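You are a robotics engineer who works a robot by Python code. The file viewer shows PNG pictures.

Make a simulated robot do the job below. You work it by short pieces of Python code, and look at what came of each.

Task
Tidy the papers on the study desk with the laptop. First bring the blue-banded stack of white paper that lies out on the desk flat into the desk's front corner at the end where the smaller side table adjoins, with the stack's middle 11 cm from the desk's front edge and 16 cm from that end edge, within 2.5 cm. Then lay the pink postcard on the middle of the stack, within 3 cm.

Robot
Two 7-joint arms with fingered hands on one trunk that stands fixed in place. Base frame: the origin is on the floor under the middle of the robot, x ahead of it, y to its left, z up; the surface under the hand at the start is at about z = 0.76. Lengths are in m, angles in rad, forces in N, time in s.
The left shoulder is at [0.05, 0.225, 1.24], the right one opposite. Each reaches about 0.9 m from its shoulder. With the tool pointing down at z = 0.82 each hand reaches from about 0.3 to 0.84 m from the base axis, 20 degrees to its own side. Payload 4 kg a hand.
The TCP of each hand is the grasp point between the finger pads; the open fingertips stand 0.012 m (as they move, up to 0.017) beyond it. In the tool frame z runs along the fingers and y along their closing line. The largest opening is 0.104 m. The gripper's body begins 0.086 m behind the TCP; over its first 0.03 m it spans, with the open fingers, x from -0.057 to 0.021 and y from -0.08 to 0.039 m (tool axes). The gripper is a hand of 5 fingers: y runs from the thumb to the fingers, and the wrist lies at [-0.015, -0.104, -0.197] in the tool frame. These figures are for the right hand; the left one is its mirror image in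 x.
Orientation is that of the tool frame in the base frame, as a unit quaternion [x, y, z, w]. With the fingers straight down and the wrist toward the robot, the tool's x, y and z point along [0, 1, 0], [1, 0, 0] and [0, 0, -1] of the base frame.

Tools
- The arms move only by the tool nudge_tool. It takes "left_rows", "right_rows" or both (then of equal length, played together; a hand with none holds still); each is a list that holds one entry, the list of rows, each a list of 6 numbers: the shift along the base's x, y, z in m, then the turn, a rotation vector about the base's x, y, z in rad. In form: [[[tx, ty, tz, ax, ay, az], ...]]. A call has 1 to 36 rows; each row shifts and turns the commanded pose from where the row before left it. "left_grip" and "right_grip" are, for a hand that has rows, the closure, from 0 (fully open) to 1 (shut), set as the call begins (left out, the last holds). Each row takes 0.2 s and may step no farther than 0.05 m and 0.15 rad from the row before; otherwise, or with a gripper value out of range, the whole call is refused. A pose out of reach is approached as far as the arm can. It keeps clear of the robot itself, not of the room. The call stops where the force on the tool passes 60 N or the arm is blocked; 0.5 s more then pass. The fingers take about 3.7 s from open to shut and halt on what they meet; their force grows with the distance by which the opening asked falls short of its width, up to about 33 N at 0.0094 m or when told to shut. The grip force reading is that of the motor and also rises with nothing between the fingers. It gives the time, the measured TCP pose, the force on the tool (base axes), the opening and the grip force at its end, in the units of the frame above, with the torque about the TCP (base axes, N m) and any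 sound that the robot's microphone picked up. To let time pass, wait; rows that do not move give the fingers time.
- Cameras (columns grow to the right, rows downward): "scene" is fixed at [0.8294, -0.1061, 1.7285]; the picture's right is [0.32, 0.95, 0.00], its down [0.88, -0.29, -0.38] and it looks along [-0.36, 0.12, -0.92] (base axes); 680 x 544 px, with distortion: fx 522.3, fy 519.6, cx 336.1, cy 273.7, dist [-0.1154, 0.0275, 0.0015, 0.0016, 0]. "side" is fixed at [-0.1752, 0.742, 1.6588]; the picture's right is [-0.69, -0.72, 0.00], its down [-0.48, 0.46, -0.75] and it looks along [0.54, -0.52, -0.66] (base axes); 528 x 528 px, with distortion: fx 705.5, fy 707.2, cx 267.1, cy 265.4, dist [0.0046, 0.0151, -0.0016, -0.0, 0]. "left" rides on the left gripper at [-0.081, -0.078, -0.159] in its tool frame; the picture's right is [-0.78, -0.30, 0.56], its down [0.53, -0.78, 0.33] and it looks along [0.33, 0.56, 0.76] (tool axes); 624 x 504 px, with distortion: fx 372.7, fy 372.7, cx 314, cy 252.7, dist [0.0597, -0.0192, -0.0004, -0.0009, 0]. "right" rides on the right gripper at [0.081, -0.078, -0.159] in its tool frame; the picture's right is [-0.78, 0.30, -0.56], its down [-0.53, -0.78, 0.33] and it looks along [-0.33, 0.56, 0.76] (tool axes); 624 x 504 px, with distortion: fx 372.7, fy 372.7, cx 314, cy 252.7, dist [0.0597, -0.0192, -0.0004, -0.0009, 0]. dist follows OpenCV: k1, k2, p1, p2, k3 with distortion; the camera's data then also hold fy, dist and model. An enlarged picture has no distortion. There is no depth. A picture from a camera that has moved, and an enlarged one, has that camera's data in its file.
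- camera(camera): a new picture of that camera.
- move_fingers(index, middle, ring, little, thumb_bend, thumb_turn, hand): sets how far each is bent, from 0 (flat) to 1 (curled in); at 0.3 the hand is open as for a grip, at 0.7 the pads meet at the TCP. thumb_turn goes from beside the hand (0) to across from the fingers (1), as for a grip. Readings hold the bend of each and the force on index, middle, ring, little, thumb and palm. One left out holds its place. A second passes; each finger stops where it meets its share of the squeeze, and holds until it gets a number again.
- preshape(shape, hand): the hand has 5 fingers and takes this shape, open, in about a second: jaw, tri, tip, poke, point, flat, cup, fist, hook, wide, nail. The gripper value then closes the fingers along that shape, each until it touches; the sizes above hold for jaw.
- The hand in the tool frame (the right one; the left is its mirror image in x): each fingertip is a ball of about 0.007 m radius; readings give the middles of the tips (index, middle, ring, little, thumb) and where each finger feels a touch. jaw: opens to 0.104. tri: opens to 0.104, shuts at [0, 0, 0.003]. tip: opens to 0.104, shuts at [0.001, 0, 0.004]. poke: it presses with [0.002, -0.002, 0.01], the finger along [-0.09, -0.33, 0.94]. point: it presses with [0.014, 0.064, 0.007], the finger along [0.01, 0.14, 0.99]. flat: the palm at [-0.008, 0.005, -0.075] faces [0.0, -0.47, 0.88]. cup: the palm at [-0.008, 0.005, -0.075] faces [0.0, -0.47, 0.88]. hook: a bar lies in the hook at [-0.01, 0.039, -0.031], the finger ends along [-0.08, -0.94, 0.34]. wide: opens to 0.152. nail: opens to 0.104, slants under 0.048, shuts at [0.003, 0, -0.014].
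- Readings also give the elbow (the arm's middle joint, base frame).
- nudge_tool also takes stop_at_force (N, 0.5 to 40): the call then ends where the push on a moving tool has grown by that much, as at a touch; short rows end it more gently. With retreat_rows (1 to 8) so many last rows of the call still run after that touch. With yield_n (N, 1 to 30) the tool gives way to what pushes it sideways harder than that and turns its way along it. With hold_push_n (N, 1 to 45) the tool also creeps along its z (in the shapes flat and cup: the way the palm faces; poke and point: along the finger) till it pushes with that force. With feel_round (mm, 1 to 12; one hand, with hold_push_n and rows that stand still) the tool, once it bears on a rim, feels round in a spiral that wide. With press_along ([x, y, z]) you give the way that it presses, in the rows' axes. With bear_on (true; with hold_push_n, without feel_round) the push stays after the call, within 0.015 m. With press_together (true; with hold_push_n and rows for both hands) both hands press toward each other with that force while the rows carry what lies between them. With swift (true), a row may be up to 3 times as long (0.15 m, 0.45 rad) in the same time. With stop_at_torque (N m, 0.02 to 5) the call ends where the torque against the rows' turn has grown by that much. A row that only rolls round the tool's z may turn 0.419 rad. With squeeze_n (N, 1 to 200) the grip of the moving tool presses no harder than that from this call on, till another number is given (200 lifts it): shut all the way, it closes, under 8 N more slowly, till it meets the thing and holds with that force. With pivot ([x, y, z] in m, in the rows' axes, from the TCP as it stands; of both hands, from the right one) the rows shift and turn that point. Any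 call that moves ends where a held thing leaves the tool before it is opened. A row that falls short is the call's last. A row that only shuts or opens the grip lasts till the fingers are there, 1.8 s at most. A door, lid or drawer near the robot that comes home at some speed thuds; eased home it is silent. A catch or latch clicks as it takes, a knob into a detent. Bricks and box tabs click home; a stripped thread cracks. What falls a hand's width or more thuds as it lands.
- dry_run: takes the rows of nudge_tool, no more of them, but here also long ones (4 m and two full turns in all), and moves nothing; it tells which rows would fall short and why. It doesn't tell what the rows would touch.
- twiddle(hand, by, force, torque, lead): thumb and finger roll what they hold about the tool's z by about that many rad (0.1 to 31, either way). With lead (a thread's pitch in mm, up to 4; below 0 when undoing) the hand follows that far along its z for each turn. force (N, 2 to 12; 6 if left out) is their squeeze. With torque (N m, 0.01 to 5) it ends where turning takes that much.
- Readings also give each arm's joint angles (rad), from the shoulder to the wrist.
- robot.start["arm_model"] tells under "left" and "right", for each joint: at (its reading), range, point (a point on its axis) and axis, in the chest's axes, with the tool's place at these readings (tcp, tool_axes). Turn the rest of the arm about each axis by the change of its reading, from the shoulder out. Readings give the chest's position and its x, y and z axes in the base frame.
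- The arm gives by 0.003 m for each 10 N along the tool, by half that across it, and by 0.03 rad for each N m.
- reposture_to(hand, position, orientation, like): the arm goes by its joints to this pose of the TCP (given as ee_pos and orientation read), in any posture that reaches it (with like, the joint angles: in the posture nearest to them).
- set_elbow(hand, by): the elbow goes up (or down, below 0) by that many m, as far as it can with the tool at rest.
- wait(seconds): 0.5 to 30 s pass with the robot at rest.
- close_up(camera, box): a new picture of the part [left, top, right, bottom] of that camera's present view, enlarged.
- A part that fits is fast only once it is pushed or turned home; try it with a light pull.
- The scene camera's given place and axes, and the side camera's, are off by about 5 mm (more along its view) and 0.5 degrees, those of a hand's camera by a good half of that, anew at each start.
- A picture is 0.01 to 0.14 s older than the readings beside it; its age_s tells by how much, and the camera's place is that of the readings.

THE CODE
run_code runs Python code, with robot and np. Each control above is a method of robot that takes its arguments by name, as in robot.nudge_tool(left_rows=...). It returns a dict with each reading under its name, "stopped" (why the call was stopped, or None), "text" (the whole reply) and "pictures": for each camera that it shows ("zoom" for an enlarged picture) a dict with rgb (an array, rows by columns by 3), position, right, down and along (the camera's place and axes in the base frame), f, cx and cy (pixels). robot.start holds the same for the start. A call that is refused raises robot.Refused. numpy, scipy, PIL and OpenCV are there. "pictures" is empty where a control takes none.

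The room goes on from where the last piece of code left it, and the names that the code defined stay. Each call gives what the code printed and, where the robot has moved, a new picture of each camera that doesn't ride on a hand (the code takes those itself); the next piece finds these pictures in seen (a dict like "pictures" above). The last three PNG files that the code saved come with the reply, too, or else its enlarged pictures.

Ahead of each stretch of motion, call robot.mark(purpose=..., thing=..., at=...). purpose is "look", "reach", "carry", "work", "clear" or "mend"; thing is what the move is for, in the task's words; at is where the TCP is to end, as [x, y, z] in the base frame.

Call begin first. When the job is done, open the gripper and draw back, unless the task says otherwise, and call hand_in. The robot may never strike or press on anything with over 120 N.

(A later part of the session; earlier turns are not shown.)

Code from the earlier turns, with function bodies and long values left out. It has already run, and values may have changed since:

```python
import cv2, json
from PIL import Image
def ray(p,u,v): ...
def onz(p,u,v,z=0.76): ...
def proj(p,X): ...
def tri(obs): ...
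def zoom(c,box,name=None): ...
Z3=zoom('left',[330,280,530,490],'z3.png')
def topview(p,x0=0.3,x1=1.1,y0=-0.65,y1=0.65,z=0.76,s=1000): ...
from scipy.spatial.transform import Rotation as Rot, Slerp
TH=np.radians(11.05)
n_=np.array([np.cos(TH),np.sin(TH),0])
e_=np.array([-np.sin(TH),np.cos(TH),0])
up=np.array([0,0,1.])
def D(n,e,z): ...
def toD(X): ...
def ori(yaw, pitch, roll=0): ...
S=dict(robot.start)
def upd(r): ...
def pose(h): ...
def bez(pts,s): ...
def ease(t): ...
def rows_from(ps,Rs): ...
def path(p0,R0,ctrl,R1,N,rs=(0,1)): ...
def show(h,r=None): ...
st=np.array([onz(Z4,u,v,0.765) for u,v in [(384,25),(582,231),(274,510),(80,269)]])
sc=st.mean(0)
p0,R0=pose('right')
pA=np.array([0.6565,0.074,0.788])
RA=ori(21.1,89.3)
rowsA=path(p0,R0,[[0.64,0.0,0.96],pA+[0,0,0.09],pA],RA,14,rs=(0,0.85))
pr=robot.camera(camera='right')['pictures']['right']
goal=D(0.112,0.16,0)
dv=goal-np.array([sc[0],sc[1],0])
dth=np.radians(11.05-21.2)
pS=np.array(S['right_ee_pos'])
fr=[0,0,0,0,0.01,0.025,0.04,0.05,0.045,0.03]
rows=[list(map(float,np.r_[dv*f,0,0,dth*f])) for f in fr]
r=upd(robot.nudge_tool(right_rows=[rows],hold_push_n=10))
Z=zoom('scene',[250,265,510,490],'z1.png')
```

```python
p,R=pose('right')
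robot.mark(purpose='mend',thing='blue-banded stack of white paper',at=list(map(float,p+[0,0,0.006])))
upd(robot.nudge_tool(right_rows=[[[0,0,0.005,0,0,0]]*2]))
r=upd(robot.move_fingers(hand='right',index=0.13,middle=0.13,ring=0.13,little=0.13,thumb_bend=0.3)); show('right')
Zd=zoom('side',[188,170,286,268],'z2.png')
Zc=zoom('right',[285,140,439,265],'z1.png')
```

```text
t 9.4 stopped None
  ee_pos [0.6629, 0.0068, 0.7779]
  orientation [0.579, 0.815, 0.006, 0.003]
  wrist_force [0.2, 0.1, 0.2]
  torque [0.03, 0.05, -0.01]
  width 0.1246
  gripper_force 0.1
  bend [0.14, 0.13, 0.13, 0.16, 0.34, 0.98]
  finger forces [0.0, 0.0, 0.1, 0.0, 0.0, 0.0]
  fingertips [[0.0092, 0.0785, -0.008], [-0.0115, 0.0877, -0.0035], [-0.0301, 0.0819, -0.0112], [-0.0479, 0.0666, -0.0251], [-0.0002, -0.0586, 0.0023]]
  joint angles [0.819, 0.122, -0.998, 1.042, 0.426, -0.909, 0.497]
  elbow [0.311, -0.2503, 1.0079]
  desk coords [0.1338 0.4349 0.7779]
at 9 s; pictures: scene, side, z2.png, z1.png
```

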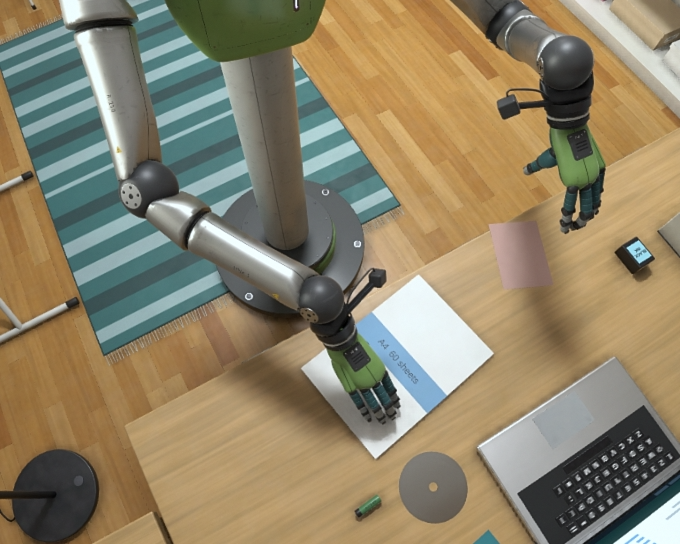

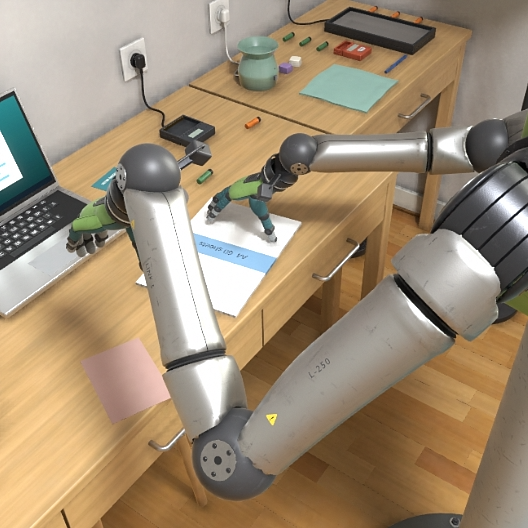

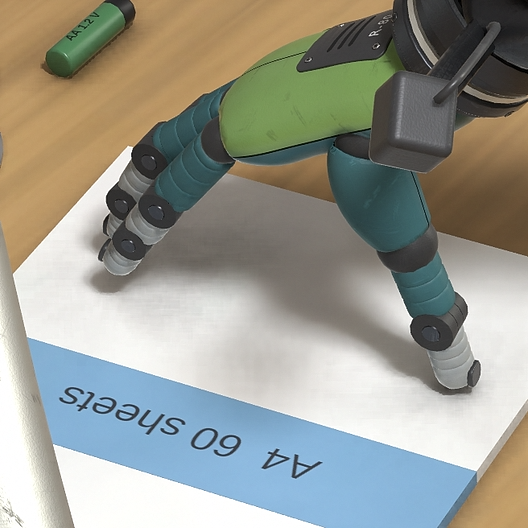

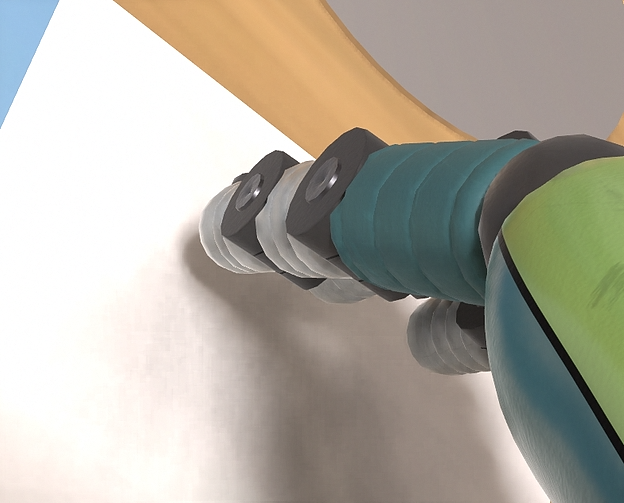

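```python
p,R=pose('right')
robot.mark(purpose='carry',thing='blue-banded stack of white paper',at=list(map(float,p+dv+[-0.011,0,-0.008])))
rows=path(p,R,[p+[0,0,-0.0055]],ori(19.2,93.0),2)
upd(robot.nudge_tool(right_rows=[rows])); pS=np.array(S['right_ee_pos']); print(pS,S['right_finger forces'])
fr=[0,0,0,0.01,0.02,0.025,0.025,0.02]
rows=[list(map(float,np.r_[dv*f,0,0,dth*f])) for f in fr]
r=upd(robot.nudge_tool(right_rows=[rows],hold_push_n=11)); show('right'); print(S.get('right_touch'))
Z=zoom('scene',[250,265,510,490],'z1.png')
Zd=zoom('side',[198,160,306,268],'z2.png')
```

```text
max step 0.0028 0.033
[0.6643 0.0054 0.773 ] [0.0, 0.3, 0.1, 0.0, 0.0, 0.0]
t 12.5 stopped None
  ee_pos [0.6688, -0.0237, 0.7701]
  orientation [0.585, 0.811, -0.018, -0.01]
  wrist_force [0.0, 4.8, 11.1]
  torque [-0.01, -0.25, -0.02]
  width 0.1277
  gripper_force 5.8
  bend [0.13, 0.13, 0.13, 0.15, 0.33, 1.0]
  finger forces [0.1, 6.0, 0.0, 0.1, 5.1, 0.0]
  fingertips [[0.009, 0.0822, -0.0102], [-0.0166, 0.0878, -0.004], [-0.0301, 0.0819, -0.0112], [-0.0475, 0.0676, -0.0268], [-0.0036, -0.059, 0.0006]]
  joint angles [0.831, 0.141, -0.977, 0.998, 0.485, -0.929, 0.431]
  elbow [0.311, -0.26, 1.0128]
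  desk coords [0.1338 0.4038 0.7701]
[None, [-0.0161, 0.0883, 0.0009], None, None, [-0.0022, -0.0599, 0.0063]]
at 12 s; pictures: scene, side, z1.png, z2.png
```

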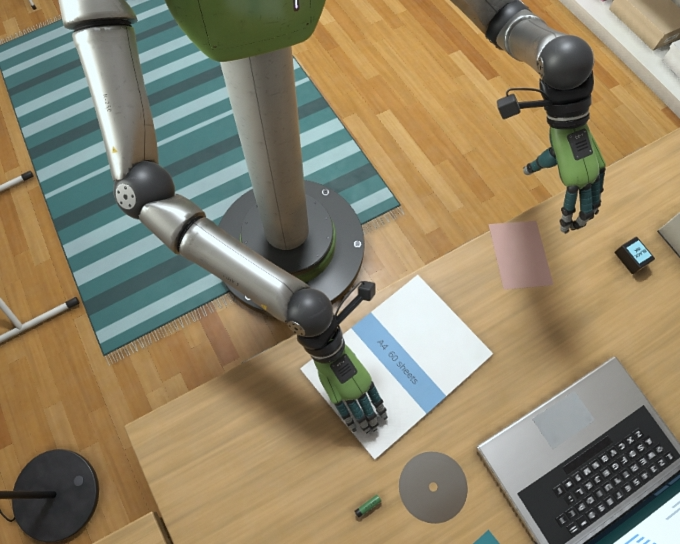

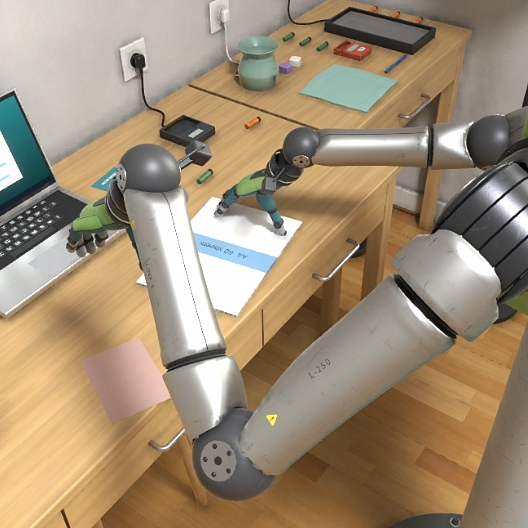

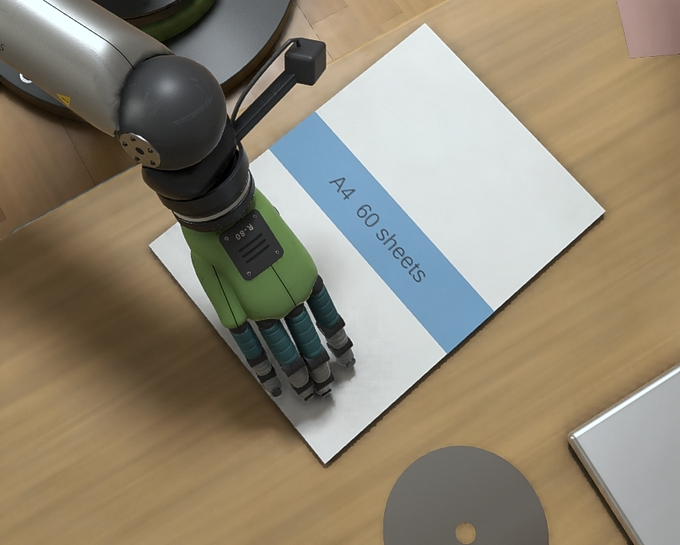

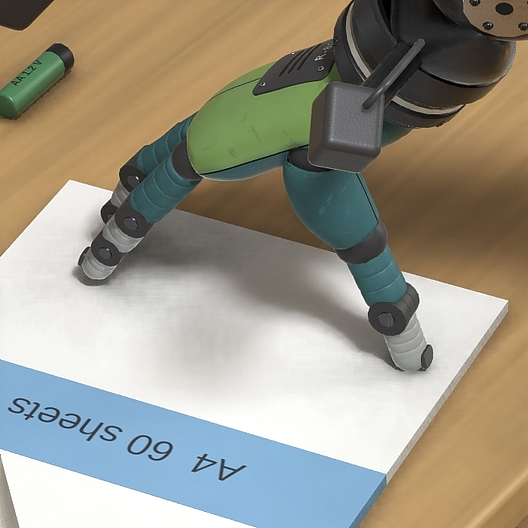

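```python
Zprev=Z
fr=[0,0,0,0,0.008,0.014,0.016,0.012]
rows=[list(map(float,np.r_[dv*f,0,0,0])) for f in fr]+[[0]*6]*3
r=upd(robot.nudge_tool(right_rows=[rows],hold_push_n=24)); show('right'); print(S.get('right_touch')); print([l for l in r['text'].splitlines() if 'mean' in l])
Z=zoom('scene',[250,265,510,490],'z1.png')
Zd=zoom('side',[198,160,306,268],'z2.png')
```

```text
t 14.8 stopped None
  ee_pos [0.6713, -0.0366, 0.7697]
  orientation [0.585, 0.811, -0.011, -0.011]
  wrist_force [-1.0, 9.0, 24.1]
  torque [-0.07, -0.22, 0.04]
  width 0.1303
  gripper_force 12.0
  bend [0.13, 0.13, 0.13, 0.14, 0.13, 1.0]
  finger forces [0.0, 11.0, 0.0, 0.0, 13.3, 0.0]
  fingertips [[0.009, 0.0822, -0.0102], [-0.0178, 0.0875, -0.0039], [-0.0301, 0.0819, -0.0112], [-0.0492, 0.0683, -0.027], [0.0016, -0.0627, 0.0003]]
  joint angles [0.824, 0.166, -0.963, 1.0, 0.506, -0.904, 0.407]
  elbow [0.3124, -0.2648, 1.0107]
  desk coords [0.1338 0.3907 0.7697]
[None, [-0.0154, 0.0894, 0.0001], None, None, [0.0003, -0.0636, 0.0051]]
['left_mean force: [-0.03, 0.04, -0.09]', 'right_mean force: [0.54, 9.51, 23.51]']
at 15 s; pictures: scene, side, z1.png, z2.png
```

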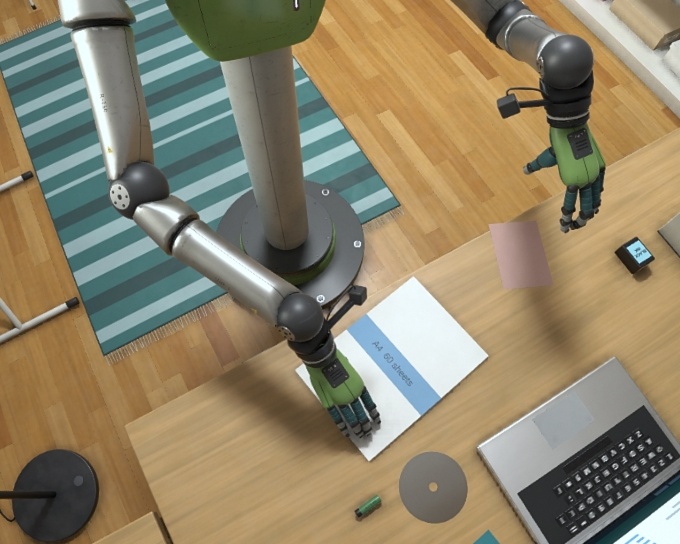

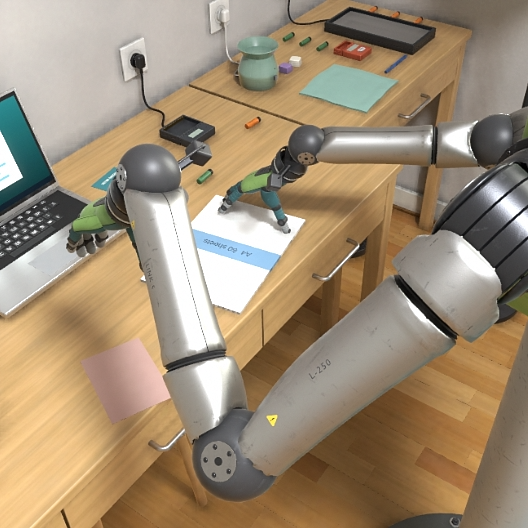

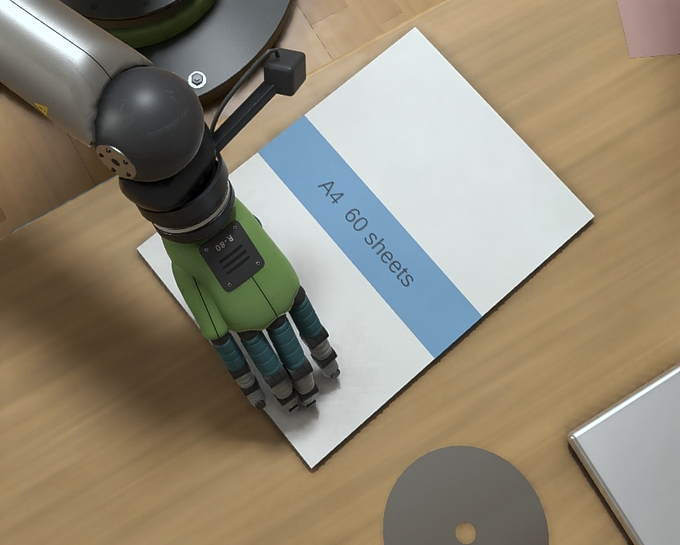

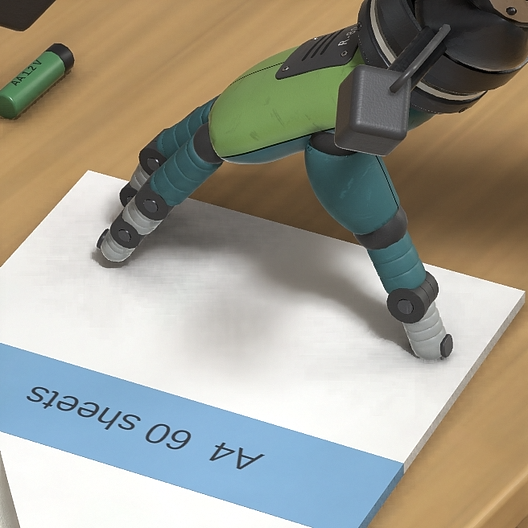

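```python
from scipy.optimize import least_squares
from scipy.ndimage import map_coordinates, gaussian_filter
def fitrect(p,x0,a,b,z,chan,search=0.008,thr=8,name=None):
    # a: half length along heading, b: half length across; chan: image that is higher inside
    im=gaussian_filter(chan(p['rgb'].astype(float)),0.7); x=np.array(x0,float)
    for it in range(3):
        u=np.array([np.cos(x[2]),np.sin(x[2])]);v=np.array([-u[1],u[0]]);E=[]
        for k,(nn,tt,h,l) in enumerate([(u,v,a,b),(-u,v,a,b),(v,u,b,a),(-v,u,b,a)]):
            for s in np.linspace(-0.93,0.93,40):
                ds=np.arange(-search,search,0.00025); Q=x[:2]+tt*l*s+np.outer(h+ds,nn)
                uv=proj(p,np.c_[Q,np.full(len(Q),z)])
                if uv.min()<1 or uv[:,0].max()>im.shape[1]-2 or uv[:,1].max()>im.shape[0]-2: continue
                I=map_coordinates(im,[uv[:,1],uv[:,0]],order=1); g=I[:-6]-I[6:]; j=g.argmax()
                if g[j]>thr: E.append((k,*Q[j+3]))
        E=np.array(E)
        def res(x):
            u=np.array([np.cos(x[2]),np.sin(x[2])]);v=np.array([-u[1],u[0]])
            N=np.array([u,-u,v,-v])[E[:,0].astype(int)];H=np.array([a,a,b,b])[E[:,0].astype(int)]
            return ((E[:,1:]-x[:2])*N).sum(1)-H
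        x=least_squares(res,x,loss='soft_l1' if it==0 else 'cauchy',f_scale=0.0007).x; search=max(search/2,0.003)
    rr=res(x); inl=abs(rr)<0.0015
    if name:
        img=p['rgb'].copy();u=np.array([np.cos(x[2]),np.sin(x[2])]);v=np.array([-u[1],u[0]])
        cs=proj(p,[[*(x[:2]+i*a*u+j*b*v),z] for i,j in [(1,1),(1,-1),(-1,-1),(-1,1)]])
        cv2.polylines(img,[np.round(cs*16).astype(np.int32)],True,(255,0,0),1,cv2.LINE_AA,4);Image.fromarray(img).save(name)
    print('rect',x[:2],np.degrees(x[2]).round(2),'desk',toD([*x[:2],z]),'inliers',[int((inl&(E[:,0]==k)).sum()) for k in range(4)])
    return x
blue=lambda I:I[...,2]
xs0=fitrect(Zprev,[0.658,0.073,np.radians(21.2)],0.105,0.1485,0.765,blue)
xs=fitrect(Z,[0.659,0.062,np.radians(21.2)],0.105,0.1485,0.765,blue)
p,R=pose('right')
dv=goal-np.r_[xs[:2],0]; dth=TH-xs[2]; piv=np.r_[xs[:2],p[2]]-p
pend=np.r_[goal[:2],p[2]]-Rot.from_rotvec([0,0,dth]).apply(piv); print(dv,dth,piv,pend)
robot.mark(purpose='carry',thing='blue-banded stack of white paper',at=list(map(float,pend)))
w=np.array([0.3,0.6,0.85]+[1]*10+[0.8,0.45]); w=w/w.sum()
rows=[list(map(float,np.r_[dv*f*0.65,0,0,dth*f*0.7])) for f in w]
r=upd(robot.nudge_tool(right_rows=[rows],hold_push_n=24,pivot=list(map(float,piv)))); show('right'); print(S.get('right_touch'))
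Z=zoom('scene',[110,280,440,544])
xs1=fitrect(Z,xs+np.r_[dv[:2]*0.65,dth*0.7],0.105,0.1485,0.765,blue,search=0.02,name='z1.png')
```

```text
rect [0.6577 0.0734] 21.31 desk [0.1415 0.5013 0.765 ] inliers [40, 5, 40, 0]
rect [0.6578 0.0635] 21.06 desk [0.1397 0.4916 0.765 ] inliers [40, 16, 40, 1]
[ 0.0363 -0.3307  0.    ] -0.17462028860406895 [-0.0135  0.1001  0.    ] [ 0.69   -0.3681  0.7697]
t 18.3 stopped None
  ee_pos [0.6832, -0.2532, 0.7668]
  orientation [0.635, 0.772, -0.016, -0.015]
  wrist_force [0.7, 8.2, 21.8]
  torque [-0.1, 0.01, 0.1]
  width 0.1315
  gripper_force 11.0
  bend [0.13, 0.11, 0.13, 0.13, 0.13, 1.0]
  finger forces [0.0, 9.1, 0.0, 0.1, 13.2, 0.1]
  fingertips [[0.009, 0.0822, -0.0102], [-0.0122, 0.0911, -0.007], [-0.0301, 0.0819, -0.0112], [-0.0492, 0.0683, -0.027], [0.0009, -0.0637, -0.0004]]
  joint angles [0.77, 0.49, -0.817, 1.035, 0.749, -0.848, 0.168]
  elbow [0.2778, -0.3757, 1.0255]
  desk coords [0.1039 0.1758 0.7668]
[None, [-0.011, 0.0915, -0.002], None, None, [0.0006, -0.0643, 0.0039]]
rect [ 0.672  -0.1454] 18.72 desk [0.1136 0.2838 0.765 ] inliers [40, 3, 40, 6]
at 18 s; pictures: scene, side, z1.png
```

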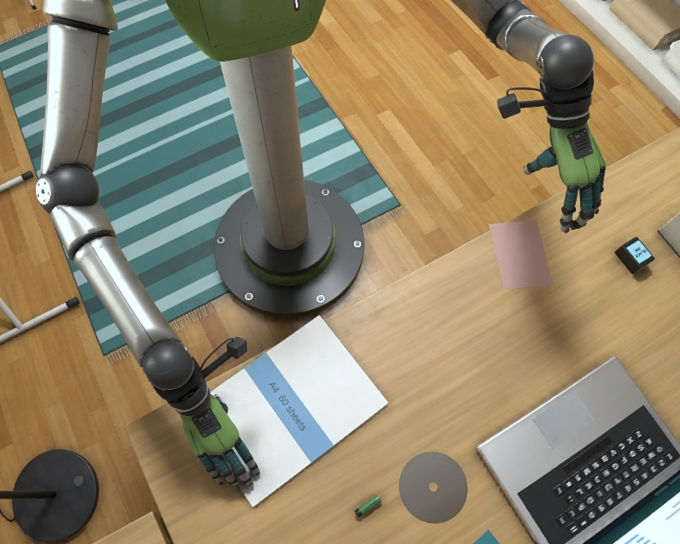

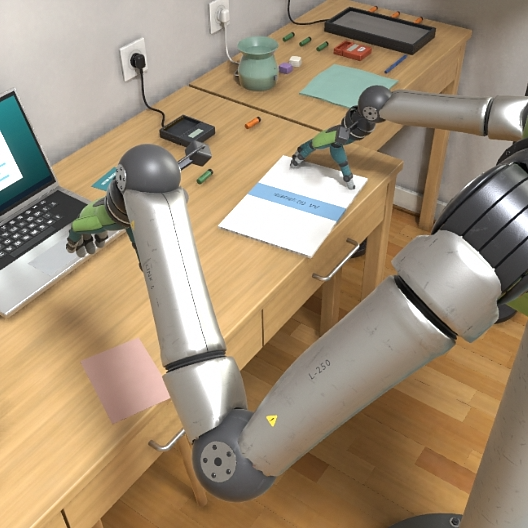

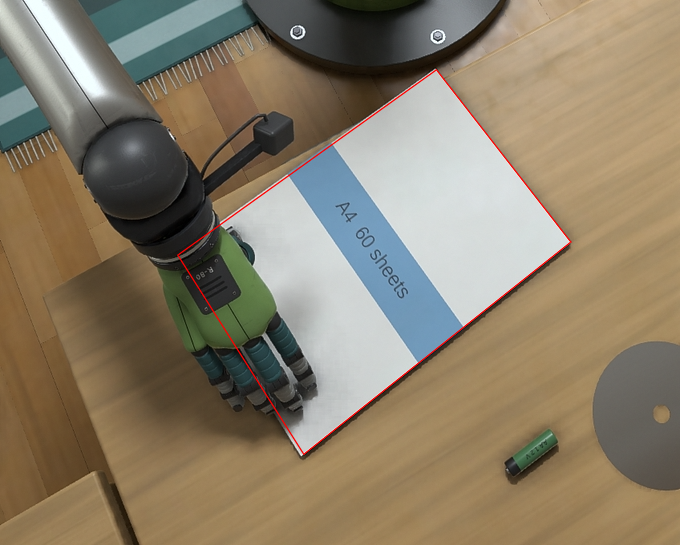

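```python
def tipsW(h):
    p,R=pose(h); return p+R.apply(np.array(S[h+'_fingertips']))
def inrect(X,x):
    u=np.array([np.cos(x[2]),np.sin(x[2])]);v=np.array([-u[1],u[0]]); d=np.atleast_2d(X)[:,:2]-x[:2]
    return np.c_[d@u,d@v,np.atleast_2d(X)[:,2]]
print(inrect(tipsW('right'),xs1))
tilt=e_*np.radians(2.0)
fm=np.array([0.0,0.0,0.003,0.008,0.012,0.012,0.010,0.005]); ft=[0.4,0.4,0.2,0,0,0,0,0]
rows=[list(map(float,np.r_[-e_*m+n_*m*0.03, tilt*t+up*(-1.0*m)])) for m,t in zip(fm,ft)]
r=upd(robot.nudge_tool(right_rows=[rows],hold_push_n=30)); show('right'); print(S.get('right_touch'))
Z=zoom('scene',[110,280,440,544])
xs2=fitrect(Z,xs1+np.r_[-e_[:2]*0.048,-0.03],0.106,0.1497,0.765,blue,search=0.02,name='z1.png')
print(inrect(tipsW('right'),xs2))
```

```text
[[ 0.059  -0.1077  0.7734]
 [ 0.0649 -0.1299  0.7698]
 [ 0.0536 -0.1464  0.7743]
 [ 0.0383 -0.1637  0.7906]
 [-0.0869 -0.0964  0.77  ]]
t 20.4 stopped None
  ee_pos [0.6981, -0.3017, 0.7677]
  orientation [0.648, 0.761, -0.015, -0.017]
  wrist_force [-3.0, 9.9, 30.7]
  torque [0.1, -0.66, 0.27]
  width 0.1326
  gripper_force 15.8
  bend [0.13, 0.11, 0.13, 0.13, 0.12, 1.0]
  finger forces [0.1, 17.2, 0.0, 0.1, 13.5, 0.0]
  fingertips [[0.0104, 0.0825, -0.0108], [-0.002, 0.0907, -0.0065], [-0.0301, 0.0819, -0.0112], [-0.0492, 0.0683, -0.027], [-0.0001, -0.0651, -0.0006]]
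  joint angles [0.805, 0.499, -0.78, 0.901, 0.838, -0.81, 0.04]
  elbow [0.2845, -0.3793, 1.0326]
  desk coords [0.1093 0.1254 0.7677]
[None, [-0.0017, 0.0928, -0.0026], None, None, [0.0007, -0.0654, 0.0034]]
rect [ 0.6833 -0.1869] 18.25 desk [0.1167 0.2409 0.765 ] inliers [40, 36, 40, 21]
[[ 0.0616 -0.1165  0.7749]
 [ 0.0675 -0.13    0.7701]
 [ 0.0546 -0.1564  0.775 ]
 [ 0.0389 -0.1733  0.7913]
 [-0.0861 -0.1035  0.7712]]
at 20 s; pictures: scene, side, z1.png
```

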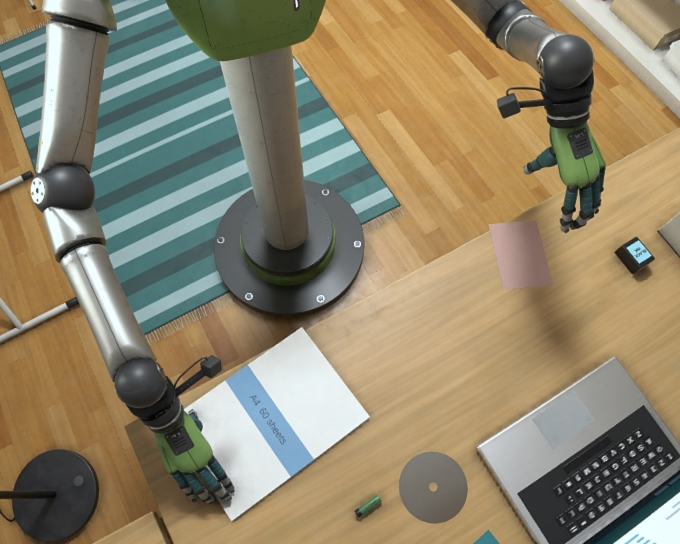

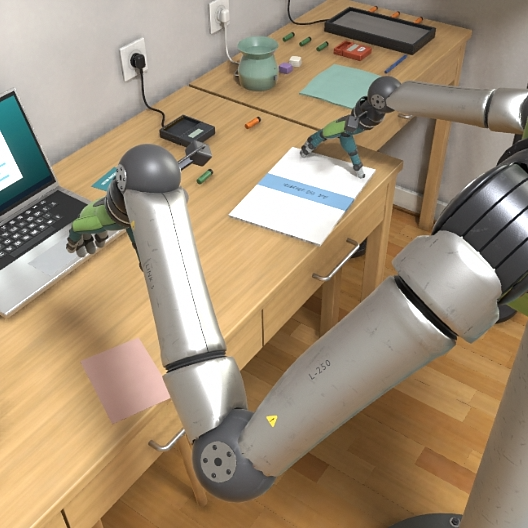

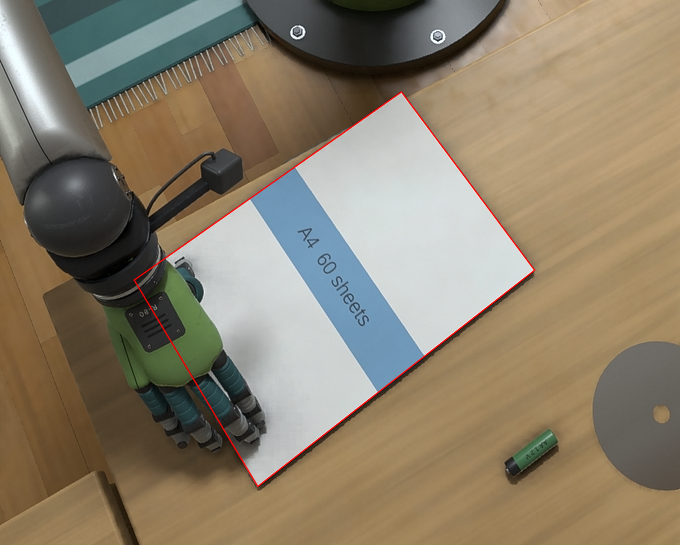

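```python
w=np.array([0.4,0.8,1,1,1,1,1,1,0.8,0.4]); w=w/w.sum()
dv=-e_*0.077-n_*0.016
p,R=pose('right')
robot.mark(purpose='carry',thing='blue-banded stack of white paper',at=list(map(float,p+dv)))
rows=[list(map(float,np.r_[dv*f,0,0,-0.10*f])) for f in w]
r=upd(robot.nudge_tool(right_rows=[rows],hold_push_n=30)); show('right'); print(S.get('right_touch'))
Z=zoom('scene',[100,310,392,544])
xs3=fitrect(Z,xs2+np.r_[dv[:2],-0.04],0.106,0.1497,0.765,blue,search=0.02,name='z1.png')
print(inrect(tipsW('right'),xs3))
```

```text
t 23.1 stopped None
  ee_pos [0.6966, -0.3824, 0.7678]
  orientation [0.687, 0.727, -0.016, -0.017]
  wrist_force [-1.7, 8.5, 30.3]
  torque [0.0, -0.76, 0.25]
  width 0.132
  gripper_force 15.2
  bend [0.13, 0.1, 0.13, 0.13, 0.12, 1.0]
  finger forces [0.1, 17.2, 0.0, 0.0, 13.6, 0.1]
  fingertips [[0.0088, 0.0821, -0.0095], [-0.0023, 0.0911, -0.0083], [-0.0301, 0.0819, -0.0112], [-0.0492, 0.0683, -0.027], [-0.002, -0.065, -0.0011]]
  joint angles [0.82, 0.553, -0.723, 0.784, 0.901, -0.782, -0.042]
  elbow [0.2834, -0.3942, 1.0443]
  desk coords [0.0923 0.0465 0.7678]
[None, [-0.003, 0.0936, -0.0028], None, None, [-0.0023, -0.0636, 0.004]]
rect [ 0.6953 -0.2695] 12.88 desk [0.1127 0.1576 0.765 ] inliers [40, 38, 40, 11]
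[[ 0.0588 -0.1155  0.7735]
 [ 0.0658 -0.128   0.7718]
 [ 0.0522 -0.1539  0.7751]
 [ 0.0363 -0.1706  0.7915]
 [-0.0882 -0.1015  0.7719]]
at 23 s; pictures: scene, side, z1.png
```

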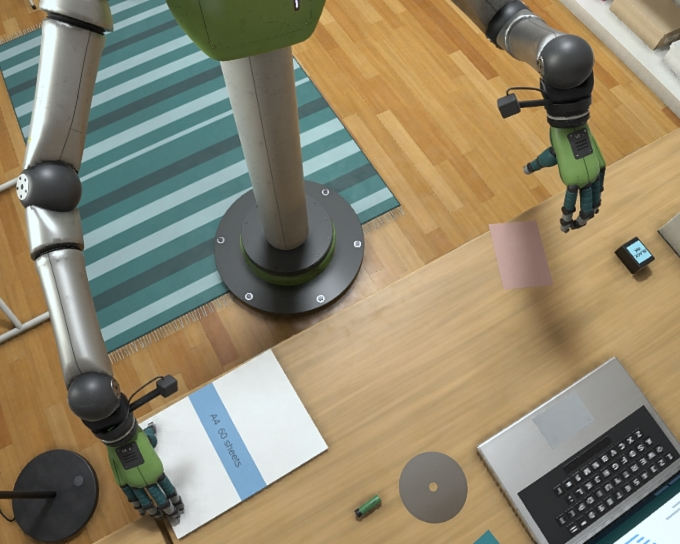

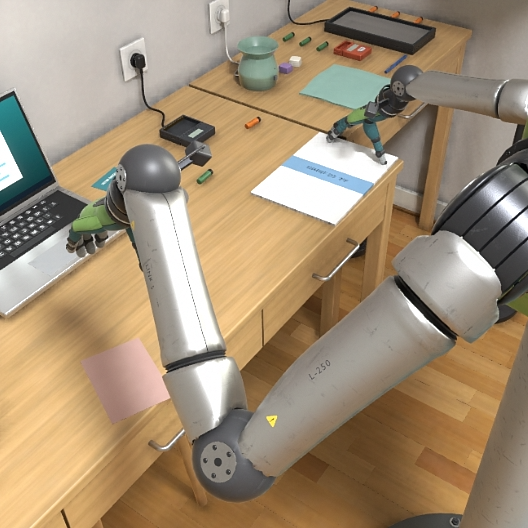

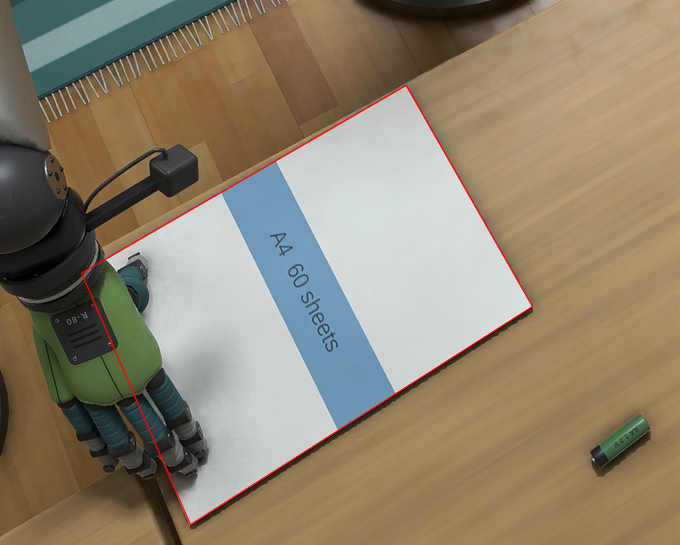

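```python
p,R=pose('right')
robot.mark(purpose='clear',thing='blue-banded stack of white paper',at=list(map(float,p+[0,0,0.04])))
rows=[list(map(float,np.r_[e_*a+up*b,0,0,0])) for a,b in [(0.004,0.002),(0.005,0.004),(0.003,0.007),(0.002,0.014),(0.002,0.016),(0.002,0.01)]]
upd(robot.nudge_tool(right_rows=[rows])); show('right')
Z=zoom('scene',[100,310,392,544])
xs4=fitrect(Z,xs3,0.106,0.1497,0.765,blue,search=0.02,name='z1.png')
pink=lambda I:(I[...,2]-I[...,1])*3+100
Zk=zoom('scene',[470,205,580,305])
xc=fitrect(Zk,[0.528,0.3957,np.radians(-13.3)],0.0743,0.0528,0.759,pink,name='z2.png')
xcl=fitrect(Z3,xc,0.074,0.0525,0.759,pink)
p,R=pose('right')
pW=D(-0.09,0.36,0.79); RP=ori(11.05,10)
rowsR=path(p,R,[D(0.02,0.09,0.87),D(-0.10,0.2,0.84),pW],RP,18)
pP=D(-0.032,0.55,0.761)
print(robot.dry_run(right_rows=[rowsR+[list(D(-0.09,0.55,0.761)-pW)+[0,0,0],list(n_*0.058)+[0,0,0],[0,0,0.08,0,0,0],list(D(0.055,0.158,0.84)-pP-[0,0,0.08])+list(e_*0.17),[0,0,-0.045,0,0,0]]])['text'])
```

```text
t 24.5 stopped stopped in row 6 (right hand): the held thing left the tool; the commanded pose is now the measured one
  ee_pos [0.6849, -0.3717, 0.7931]
  orientation [0.69, 0.722, -0.034, -0.029]
  wrist_force [0.3, 0.4, 0.4]
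  torque [-0.01, 0.01, -0.01]
  width 0.1247
  gripper_force 0.1
  bend [0.13, 0.17, 0.13, 0.13, 0.33, 1.0]
  finger forces [0.0, 0.1, 0.1, 0.0, 0.0, 0.0]
  fingertips [[0.0088, 0.0821, -0.0095], [-0.0132, 0.0811, -0.0013], [-0.0301, 0.0819, -0.0112], [-0.0492, 0.0683, -0.027], [-0.0075, -0.057, 0.0005]]
  joint angles [0.803, 0.607, -0.726, 0.962, 0.836, -0.915, 0.096]
  elbow [0.2744, -0.4158, 1.0454]
  desk coords [0.0829 0.0592 0.7931]
rect [ 0.6953 -0.2694] 12.88 desk [0.1127 0.1576 0.765 ] inliers [40, 37, 40, 13]
rect [0.5274 0.396 ] -13.14 desk [0.0755 0.8429 0.759 ] inliers [40, 40, 40, 40]
rect [0.5282 0.3979] -13.22 desk [0.0766 0.8446 0.759 ] inliers [40, 39, 36, 40]
max step 0.0342 0.13
every row is in reach
right fingertips at the last pose, as now bent (base frame): [[0.655, -0.268, 0.877], [0.667, -0.289, 0.873], [0.661, -0.306, 0.877], [0.646, -0.329, 0.87], [0.622, -0.291, 0.742]]
at 25 s; pictures: scene, side, z1.png, z2.png
```

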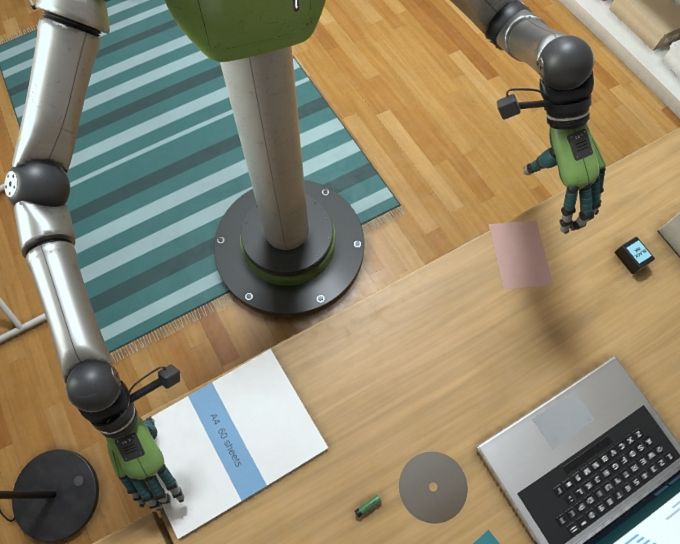

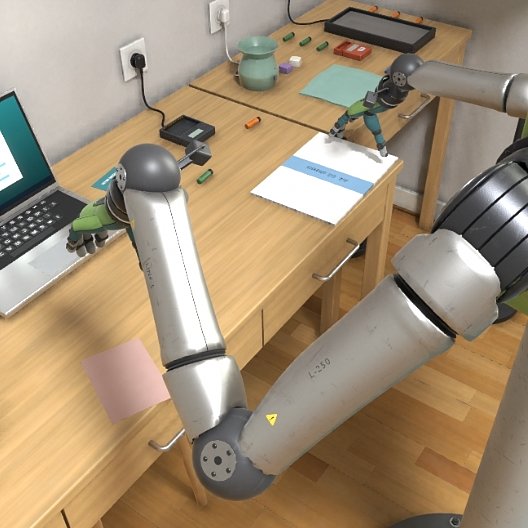

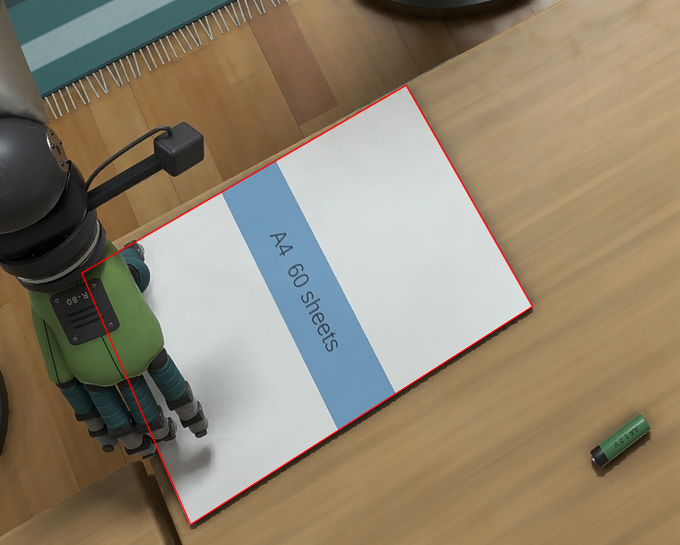

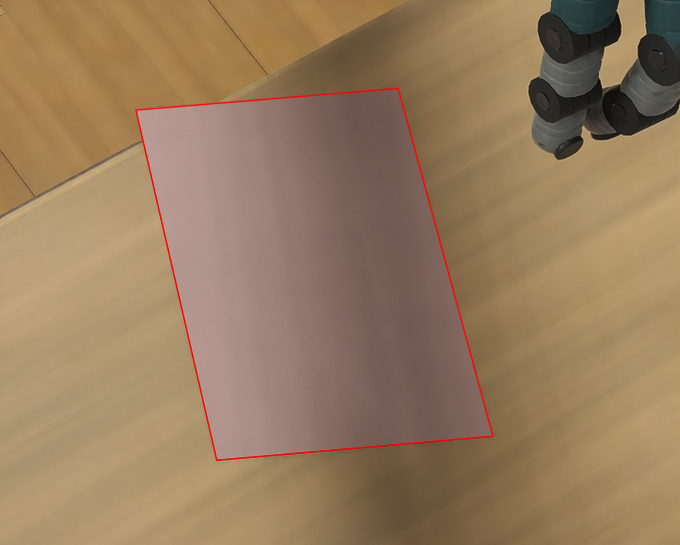

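```python
robot.mark(purpose='reach',thing='pink postcard',at=[0.463,0.40,0.752])
r=upd(robot.move_fingers(hand='left',index=0.09,middle=0.0,ring=0.10,little=0.08,thumb_bend=0.15,thumb_turn=0.2)); show('left')
pl=robot.camera(camera='left')['pictures']['left']; Image.fromarray(pl['rgb']).save('l.png')
```

```text
t 25.8 stopped None
  ee_pos [0.5267, 0.3619, 0.9967]
  orientation [0.667, 0.745, 0.0, 0.0]
  wrist_force [-0.6, 0.1, 0.3]
  torque [0.02, -0.03, 0.02]
  width 0.1404
  gripper_force 0.1
  bend [0.16, 0.02, 0.1, 0.12, 0.23, 0.59]
  finger forces [0.1, 0.1, 0.0, 0.0, 0.0, 0.1]
  fingertips [[-0.0093, 0.0775, -0.0059], [0.0109, 0.1036, -0.0182], [0.0313, 0.0864, -0.0125], [0.049, 0.0687, -0.0285], [-0.0603, -0.07, -0.0194]]
  joint angles [0.386, 0.778, -0.084, 2.007, 0.653, -1.604, 0.445]
  elbow [0.1602, 0.4694, 1.0156]
  desk coords [0.0682 0.8095 0.9967]
at 26 s; pictures: scene, side, l.png
```

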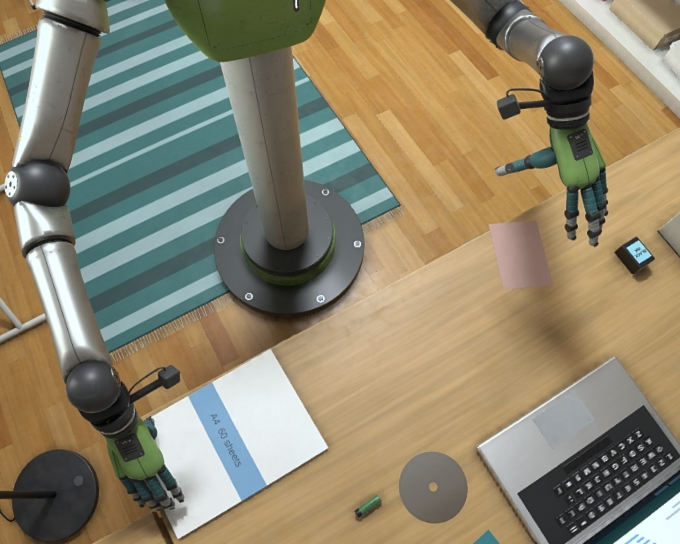

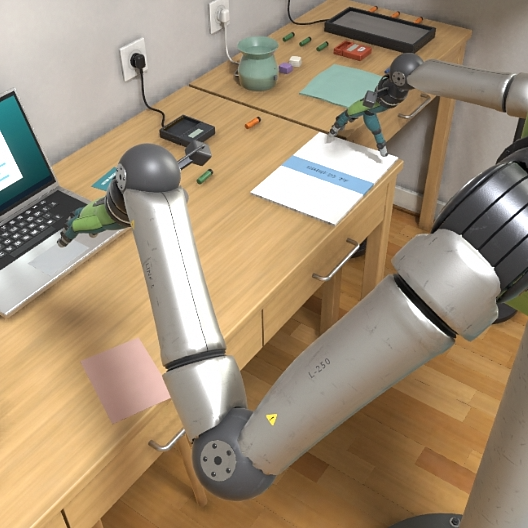

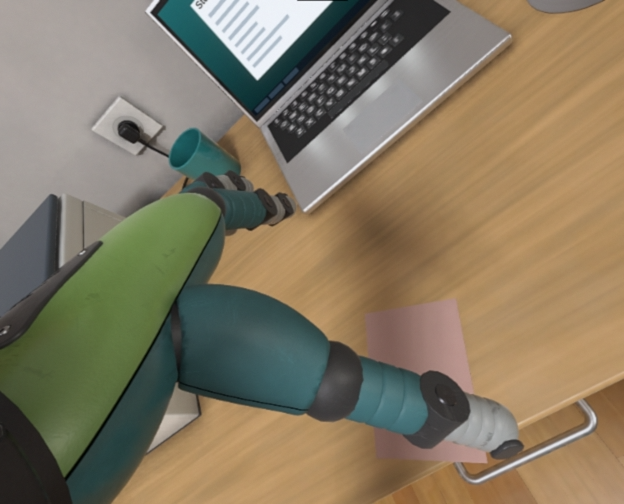

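```python
def spheres(h,tips=None):
    m=np.array([1 if h=='right' else -1,1,1])
    L=[(np.array(t),0.008) for t in (tips if tips is not None else S[h+'_fingertips'])]
    L+=[(np.array(c)*m,r) for c,r in [([-0.015,-0.104,-0.197],0.05),([0.081,-0.078,-0.159],0.03),([-0.015,-0.04,-0.11],0.04),([0,-0.035,-0.06],0.022)]]
    return L
def deskdist(X,top=0.766):
    n,e,z=toD(X); dn=max(0,-n); de=max(0,-e); dz=max(0,z-top)
    d=np.sqrt(dn*dn+de*de+dz*dz) if (dn or de or dz) else -min(n,top-z)
    return min(d,np.hypot(n+0.02,z-0.67)-0.008)
def clear(h,rows,tips=None,start=None):
    p,R=start or pose(h); out=[]
    for r in rows:
        p=p+r[:3];R=Rot.from_rotvec(r[3:])*R
        out.append(min(deskdist(p+R.apply(c))-rad for c,rad in spheres(h,tips)))
    return np.round(out,3)
p,R=pose('right')
pW=D(-0.085,0.33,0.785); RP=ori(11.05,10)
rowsR=path(p,R,[D(0.05,0.07,0.88),D(-0.09,0.18,0.85),pW],RP,18)
cR=clear('right',rowsR); print(cR)
pL,RL=pose('left')
uc=np.array([np.cos(xc[2]),np.sin(xc[2]),0])
RL1=ori(-13.2,90); mid=np.array([0.0105,0.086,-0.013])
tgt=np.r_[xc[:2],0.786]+uc*0.026; pL1=tgt-RL1.apply(mid); print(pL1)
rowsL=path(pL,RL,[pL1+[0,0,0.1],pL1],RL1,18,rs=(0,0.8))
cL=clear('left',rowsL); print(cL)
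d=robot.dry_run(left_rows=[rowsL],right_rows=[rowsR])['text']; print(d)
if d.startswith('every') and cR.min()>0.01 and cL.min()>0:
    robot.mark(purpose='reach',thing='pink postcard',at=list(map(float,pL1-[0,0,0.02])))
    r=upd(robot.nudge_tool(left_rows=[rowsL],right_rows=[rowsR],right_grip=0.6)); show('left'); show('right')
    pl=robot.camera(camera='left')['pictures']['left']; Image.fromarray(pl['rgb']).save('l.png')
    pr=robot.camera(camera='right')['pictures']['right']; Image.fromarray(pr['rgb']).save('r.png')
```

```text
max step 0.0338 0.13
[0.019 0.028 0.034 0.04  0.044 0.049 0.054 0.06  0.067 0.075 0.082 0.087
 0.091 0.092 0.091 0.085 0.08  0.079]
[0.4666 0.3995 0.773 ]
max step 0.0208 0.037
[0.227 0.221 0.212 0.2   0.185 0.168 0.15  0.13  0.111 0.092 0.073 0.056
 0.041 0.029 0.018 0.011 0.006 0.005]
every row is in reach
left fingertips at the last pose, as now bent (base frame): [[0.539, 0.374, 0.779], [0.57, 0.387, 0.791], [0.557, 0.411, 0.786], [0.545, 0.432, 0.801], [0.384, 0.358, 0.792]]
right fingertips at the last pose, as now bent (base frame): [[0.471, -0.128, 0.869], [0.48, -0.147, 0.874], [0.477, -0.167, 0.869], [0.463, -0.189, 0.858], [0.461, -0.147, 0.73]]
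t 29.8 stopped None
  ee_pos [0.467, 0.4, 0.7731]
  orientation [0.782, 0.624, 0.002, -0.001]
  wrist_force [0.7, 0.4, -0.1]
  torque [-0.04, 0.0, -0.06]
  width 0.1565
  gripper_force 0.0
  bend [0.09, 0.0, 0.1, 0.08, 0.11, 0.22]
  finger forces [0.0, 0.0, 0.0, 0.0, 0.1, 0.1]
  fingertips [[-0.0096, 0.0849, -0.013], [0.0112, 0.1059, -0.0189], [0.0313, 0.0864, -0.0125], [0.0505, 0.071, -0.0323], [-0.0987, -0.0533, -0.06]]
  joint angles [-0.122, 0.756, -0.005, 1.744, 0.822, -0.927, -0.131]
  elbow [0.0383, 0.4627, 0.9833]
  desk coords [0.0169 0.8584 0.7731]
t 29.8 stopped None
  ee_pos [0.4672, -0.138, 0.7867]
  orientation [0.485, 0.592, 0.497, 0.409]
  wrist_force [-0.4, -0.5, 0.1]
  torque [-0.02, -0.03, 0.0]
  width 0.0405
  gripper_force 0.2
  bend [0.54, 0.54, 0.54, 0.54, 0.54, 1.0]
  finger forces [0.0, 0.0, 0.0, 0.0, 0.0, 0.1]
  fingertips [[0.0065, 0.0277, 0.0035], [-0.0106, 0.0277, 0.0041], [-0.0271, 0.029, 0.0], [-0.0427, 0.03, -0.0132], [0.0002, -0.0275, 0.0036]]
  joint angles [-0.244, -0.003, -0.091, 1.306, -0.129, 0.984, 0.096]
  elbow [-0.0159, -0.2233, 0.8949]
  desk coords [-0.086   0.3303  0.7867]
at 30 s; pictures: scene, side, l.png, r.png
```

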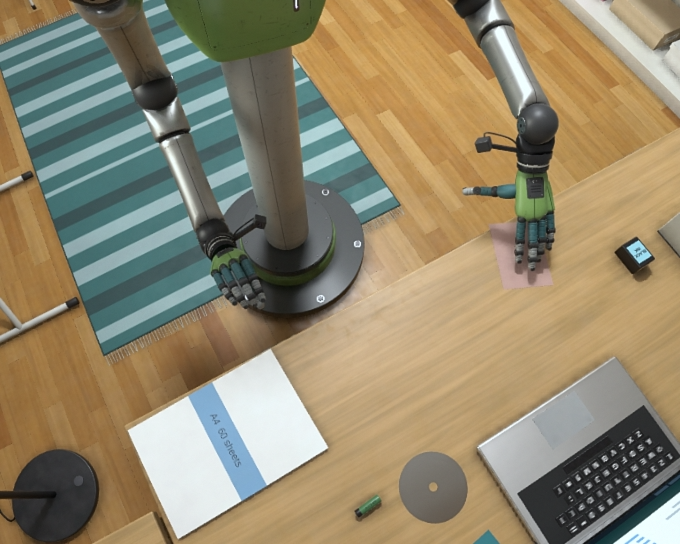

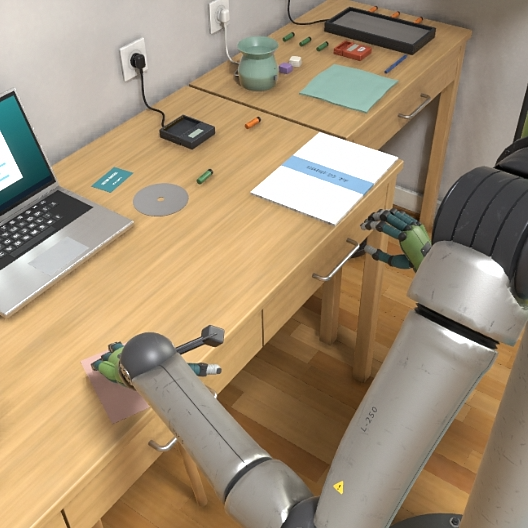

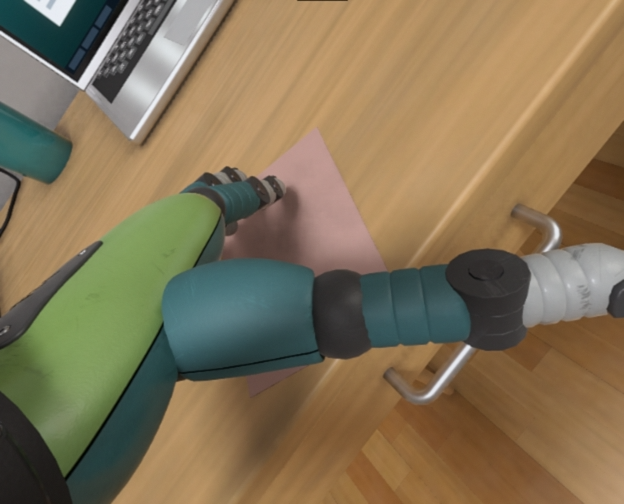

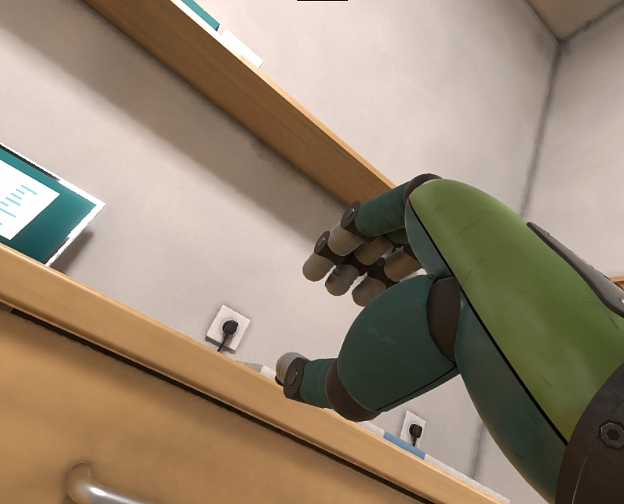

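```python
Zs=zoom('scene',[100,310,392,544])
xs5=fitrect(Zs,xs4,0.106,0.1497,0.765,blue,search=0.01)
r=upd(robot.nudge_tool(left_rows=[[[0,0,-0.004,0,0,0]]*4+[[0,0,-0.002,0,0,0]]*5],stop_at_force=2.5)); print(S['stopped'],S['left_ee_pos'],S['left_finger forces'],S.get('left_touch')); print(inrect(tipsW('left'),xc))
p,R=pose('left'); T=tipsW('left'); piv=(T[0]+T[2])/2-p
robot.mark(purpose='work',thing='pink postcard',at=list(map(float,D(-0.036,0.54,p[2]))))
fm=[0,0,0,0.003,0.007,0.009,0.007,0.004]
rows=[list(map(float,np.r_[-e_*m,0,0,m*1.5])) for m in fm]
r=upd(robot.nudge_tool(left_rows=[rows],hold_push_n=6,pivot=list(map(float,piv)))); show('left'); print(S.get('left_touch'))
Zk=zoom('scene',[440,200,580,312])
xc1=fitrect(Zk,xc+np.r_[-e_[:2]*0.025,0.04],0.0743,0.0528,0.759,pink,search=0.02,name='z2.png'); print(inrect(tipsW('left'),xc1))
pl=robot.camera(camera='left')['pictures']['left']; Image.fromarray(pl['rgb']).save('l.png')
```

```text
rect [ 0.6953 -0.2697] 12.9 desk [0.1127 0.1573 0.765 ] inliers [40, 40, 40, 40]
stopped in row 9 (left hand): the force on the tool changed by as much as was asked; the commanded pose now lies on the row's line, as far along as the tool got [0.4659, 0.4005, 0.7525] [0.0, 0.0, 0.3, 0.0, 0.1, 0.1] [None, None, [0.0309, 0.087, -0.008], None, None]
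[[ 0.0293 -0.0188  0.7716]
 [ 0.0449  0.0021  0.7717]
 [ 0.0261  0.0221  0.7668]
 [ 0.0097  0.0412  0.7851]
 [-0.1138 -0.1088  0.8121]]
t 34.2 stopped None
  ee_pos [0.4714, 0.3683, 0.7485]
  orientation [0.768, 0.64, 0.009, 0.007]
  wrist_force [-1.1, 1.6, 5.2]
  torque [-0.11, -0.45, 0.1]
  width 0.1567
  gripper_force 2.4
  bend [0.08, 0.0, 0.08, 0.08, 0.11, 0.22]
  finger forces [4.2, 0.0, 0.8, 0.0, 0.1, 0.1]
  fingertips [[-0.0109, 0.0871, -0.0157], [0.0103, 0.1063, -0.0195], [0.0287, 0.0895, -0.0147], [0.0505, 0.071, -0.0323], [-0.0987, -0.0533, -0.06]]
  joint angles [-0.106, 0.654, -0.052, 1.738, 0.668, -0.899, -0.047]
  elbow [0.0414, 0.4391, 0.9603]
  desk coords [0.0152 0.8264 0.7485]
[[-0.0109, 0.0867, -0.0099], None, [0.0276, 0.0897, -0.0104], None, None]
rect [0.5297 0.3893] -13.57 desk [0.0764 0.8358 0.759 ] inliers [40, 13, 34, 40]
[[ 0.0355 -0.0402  0.7661]
 [ 0.0534 -0.018   0.7704]
 [ 0.0357 -0.0005  0.7653]
 [ 0.0157  0.0201  0.7826]
 [-0.1008 -0.1359  0.8068]]
at 34 s; pictures: scene, side, z2.png, l.png
```

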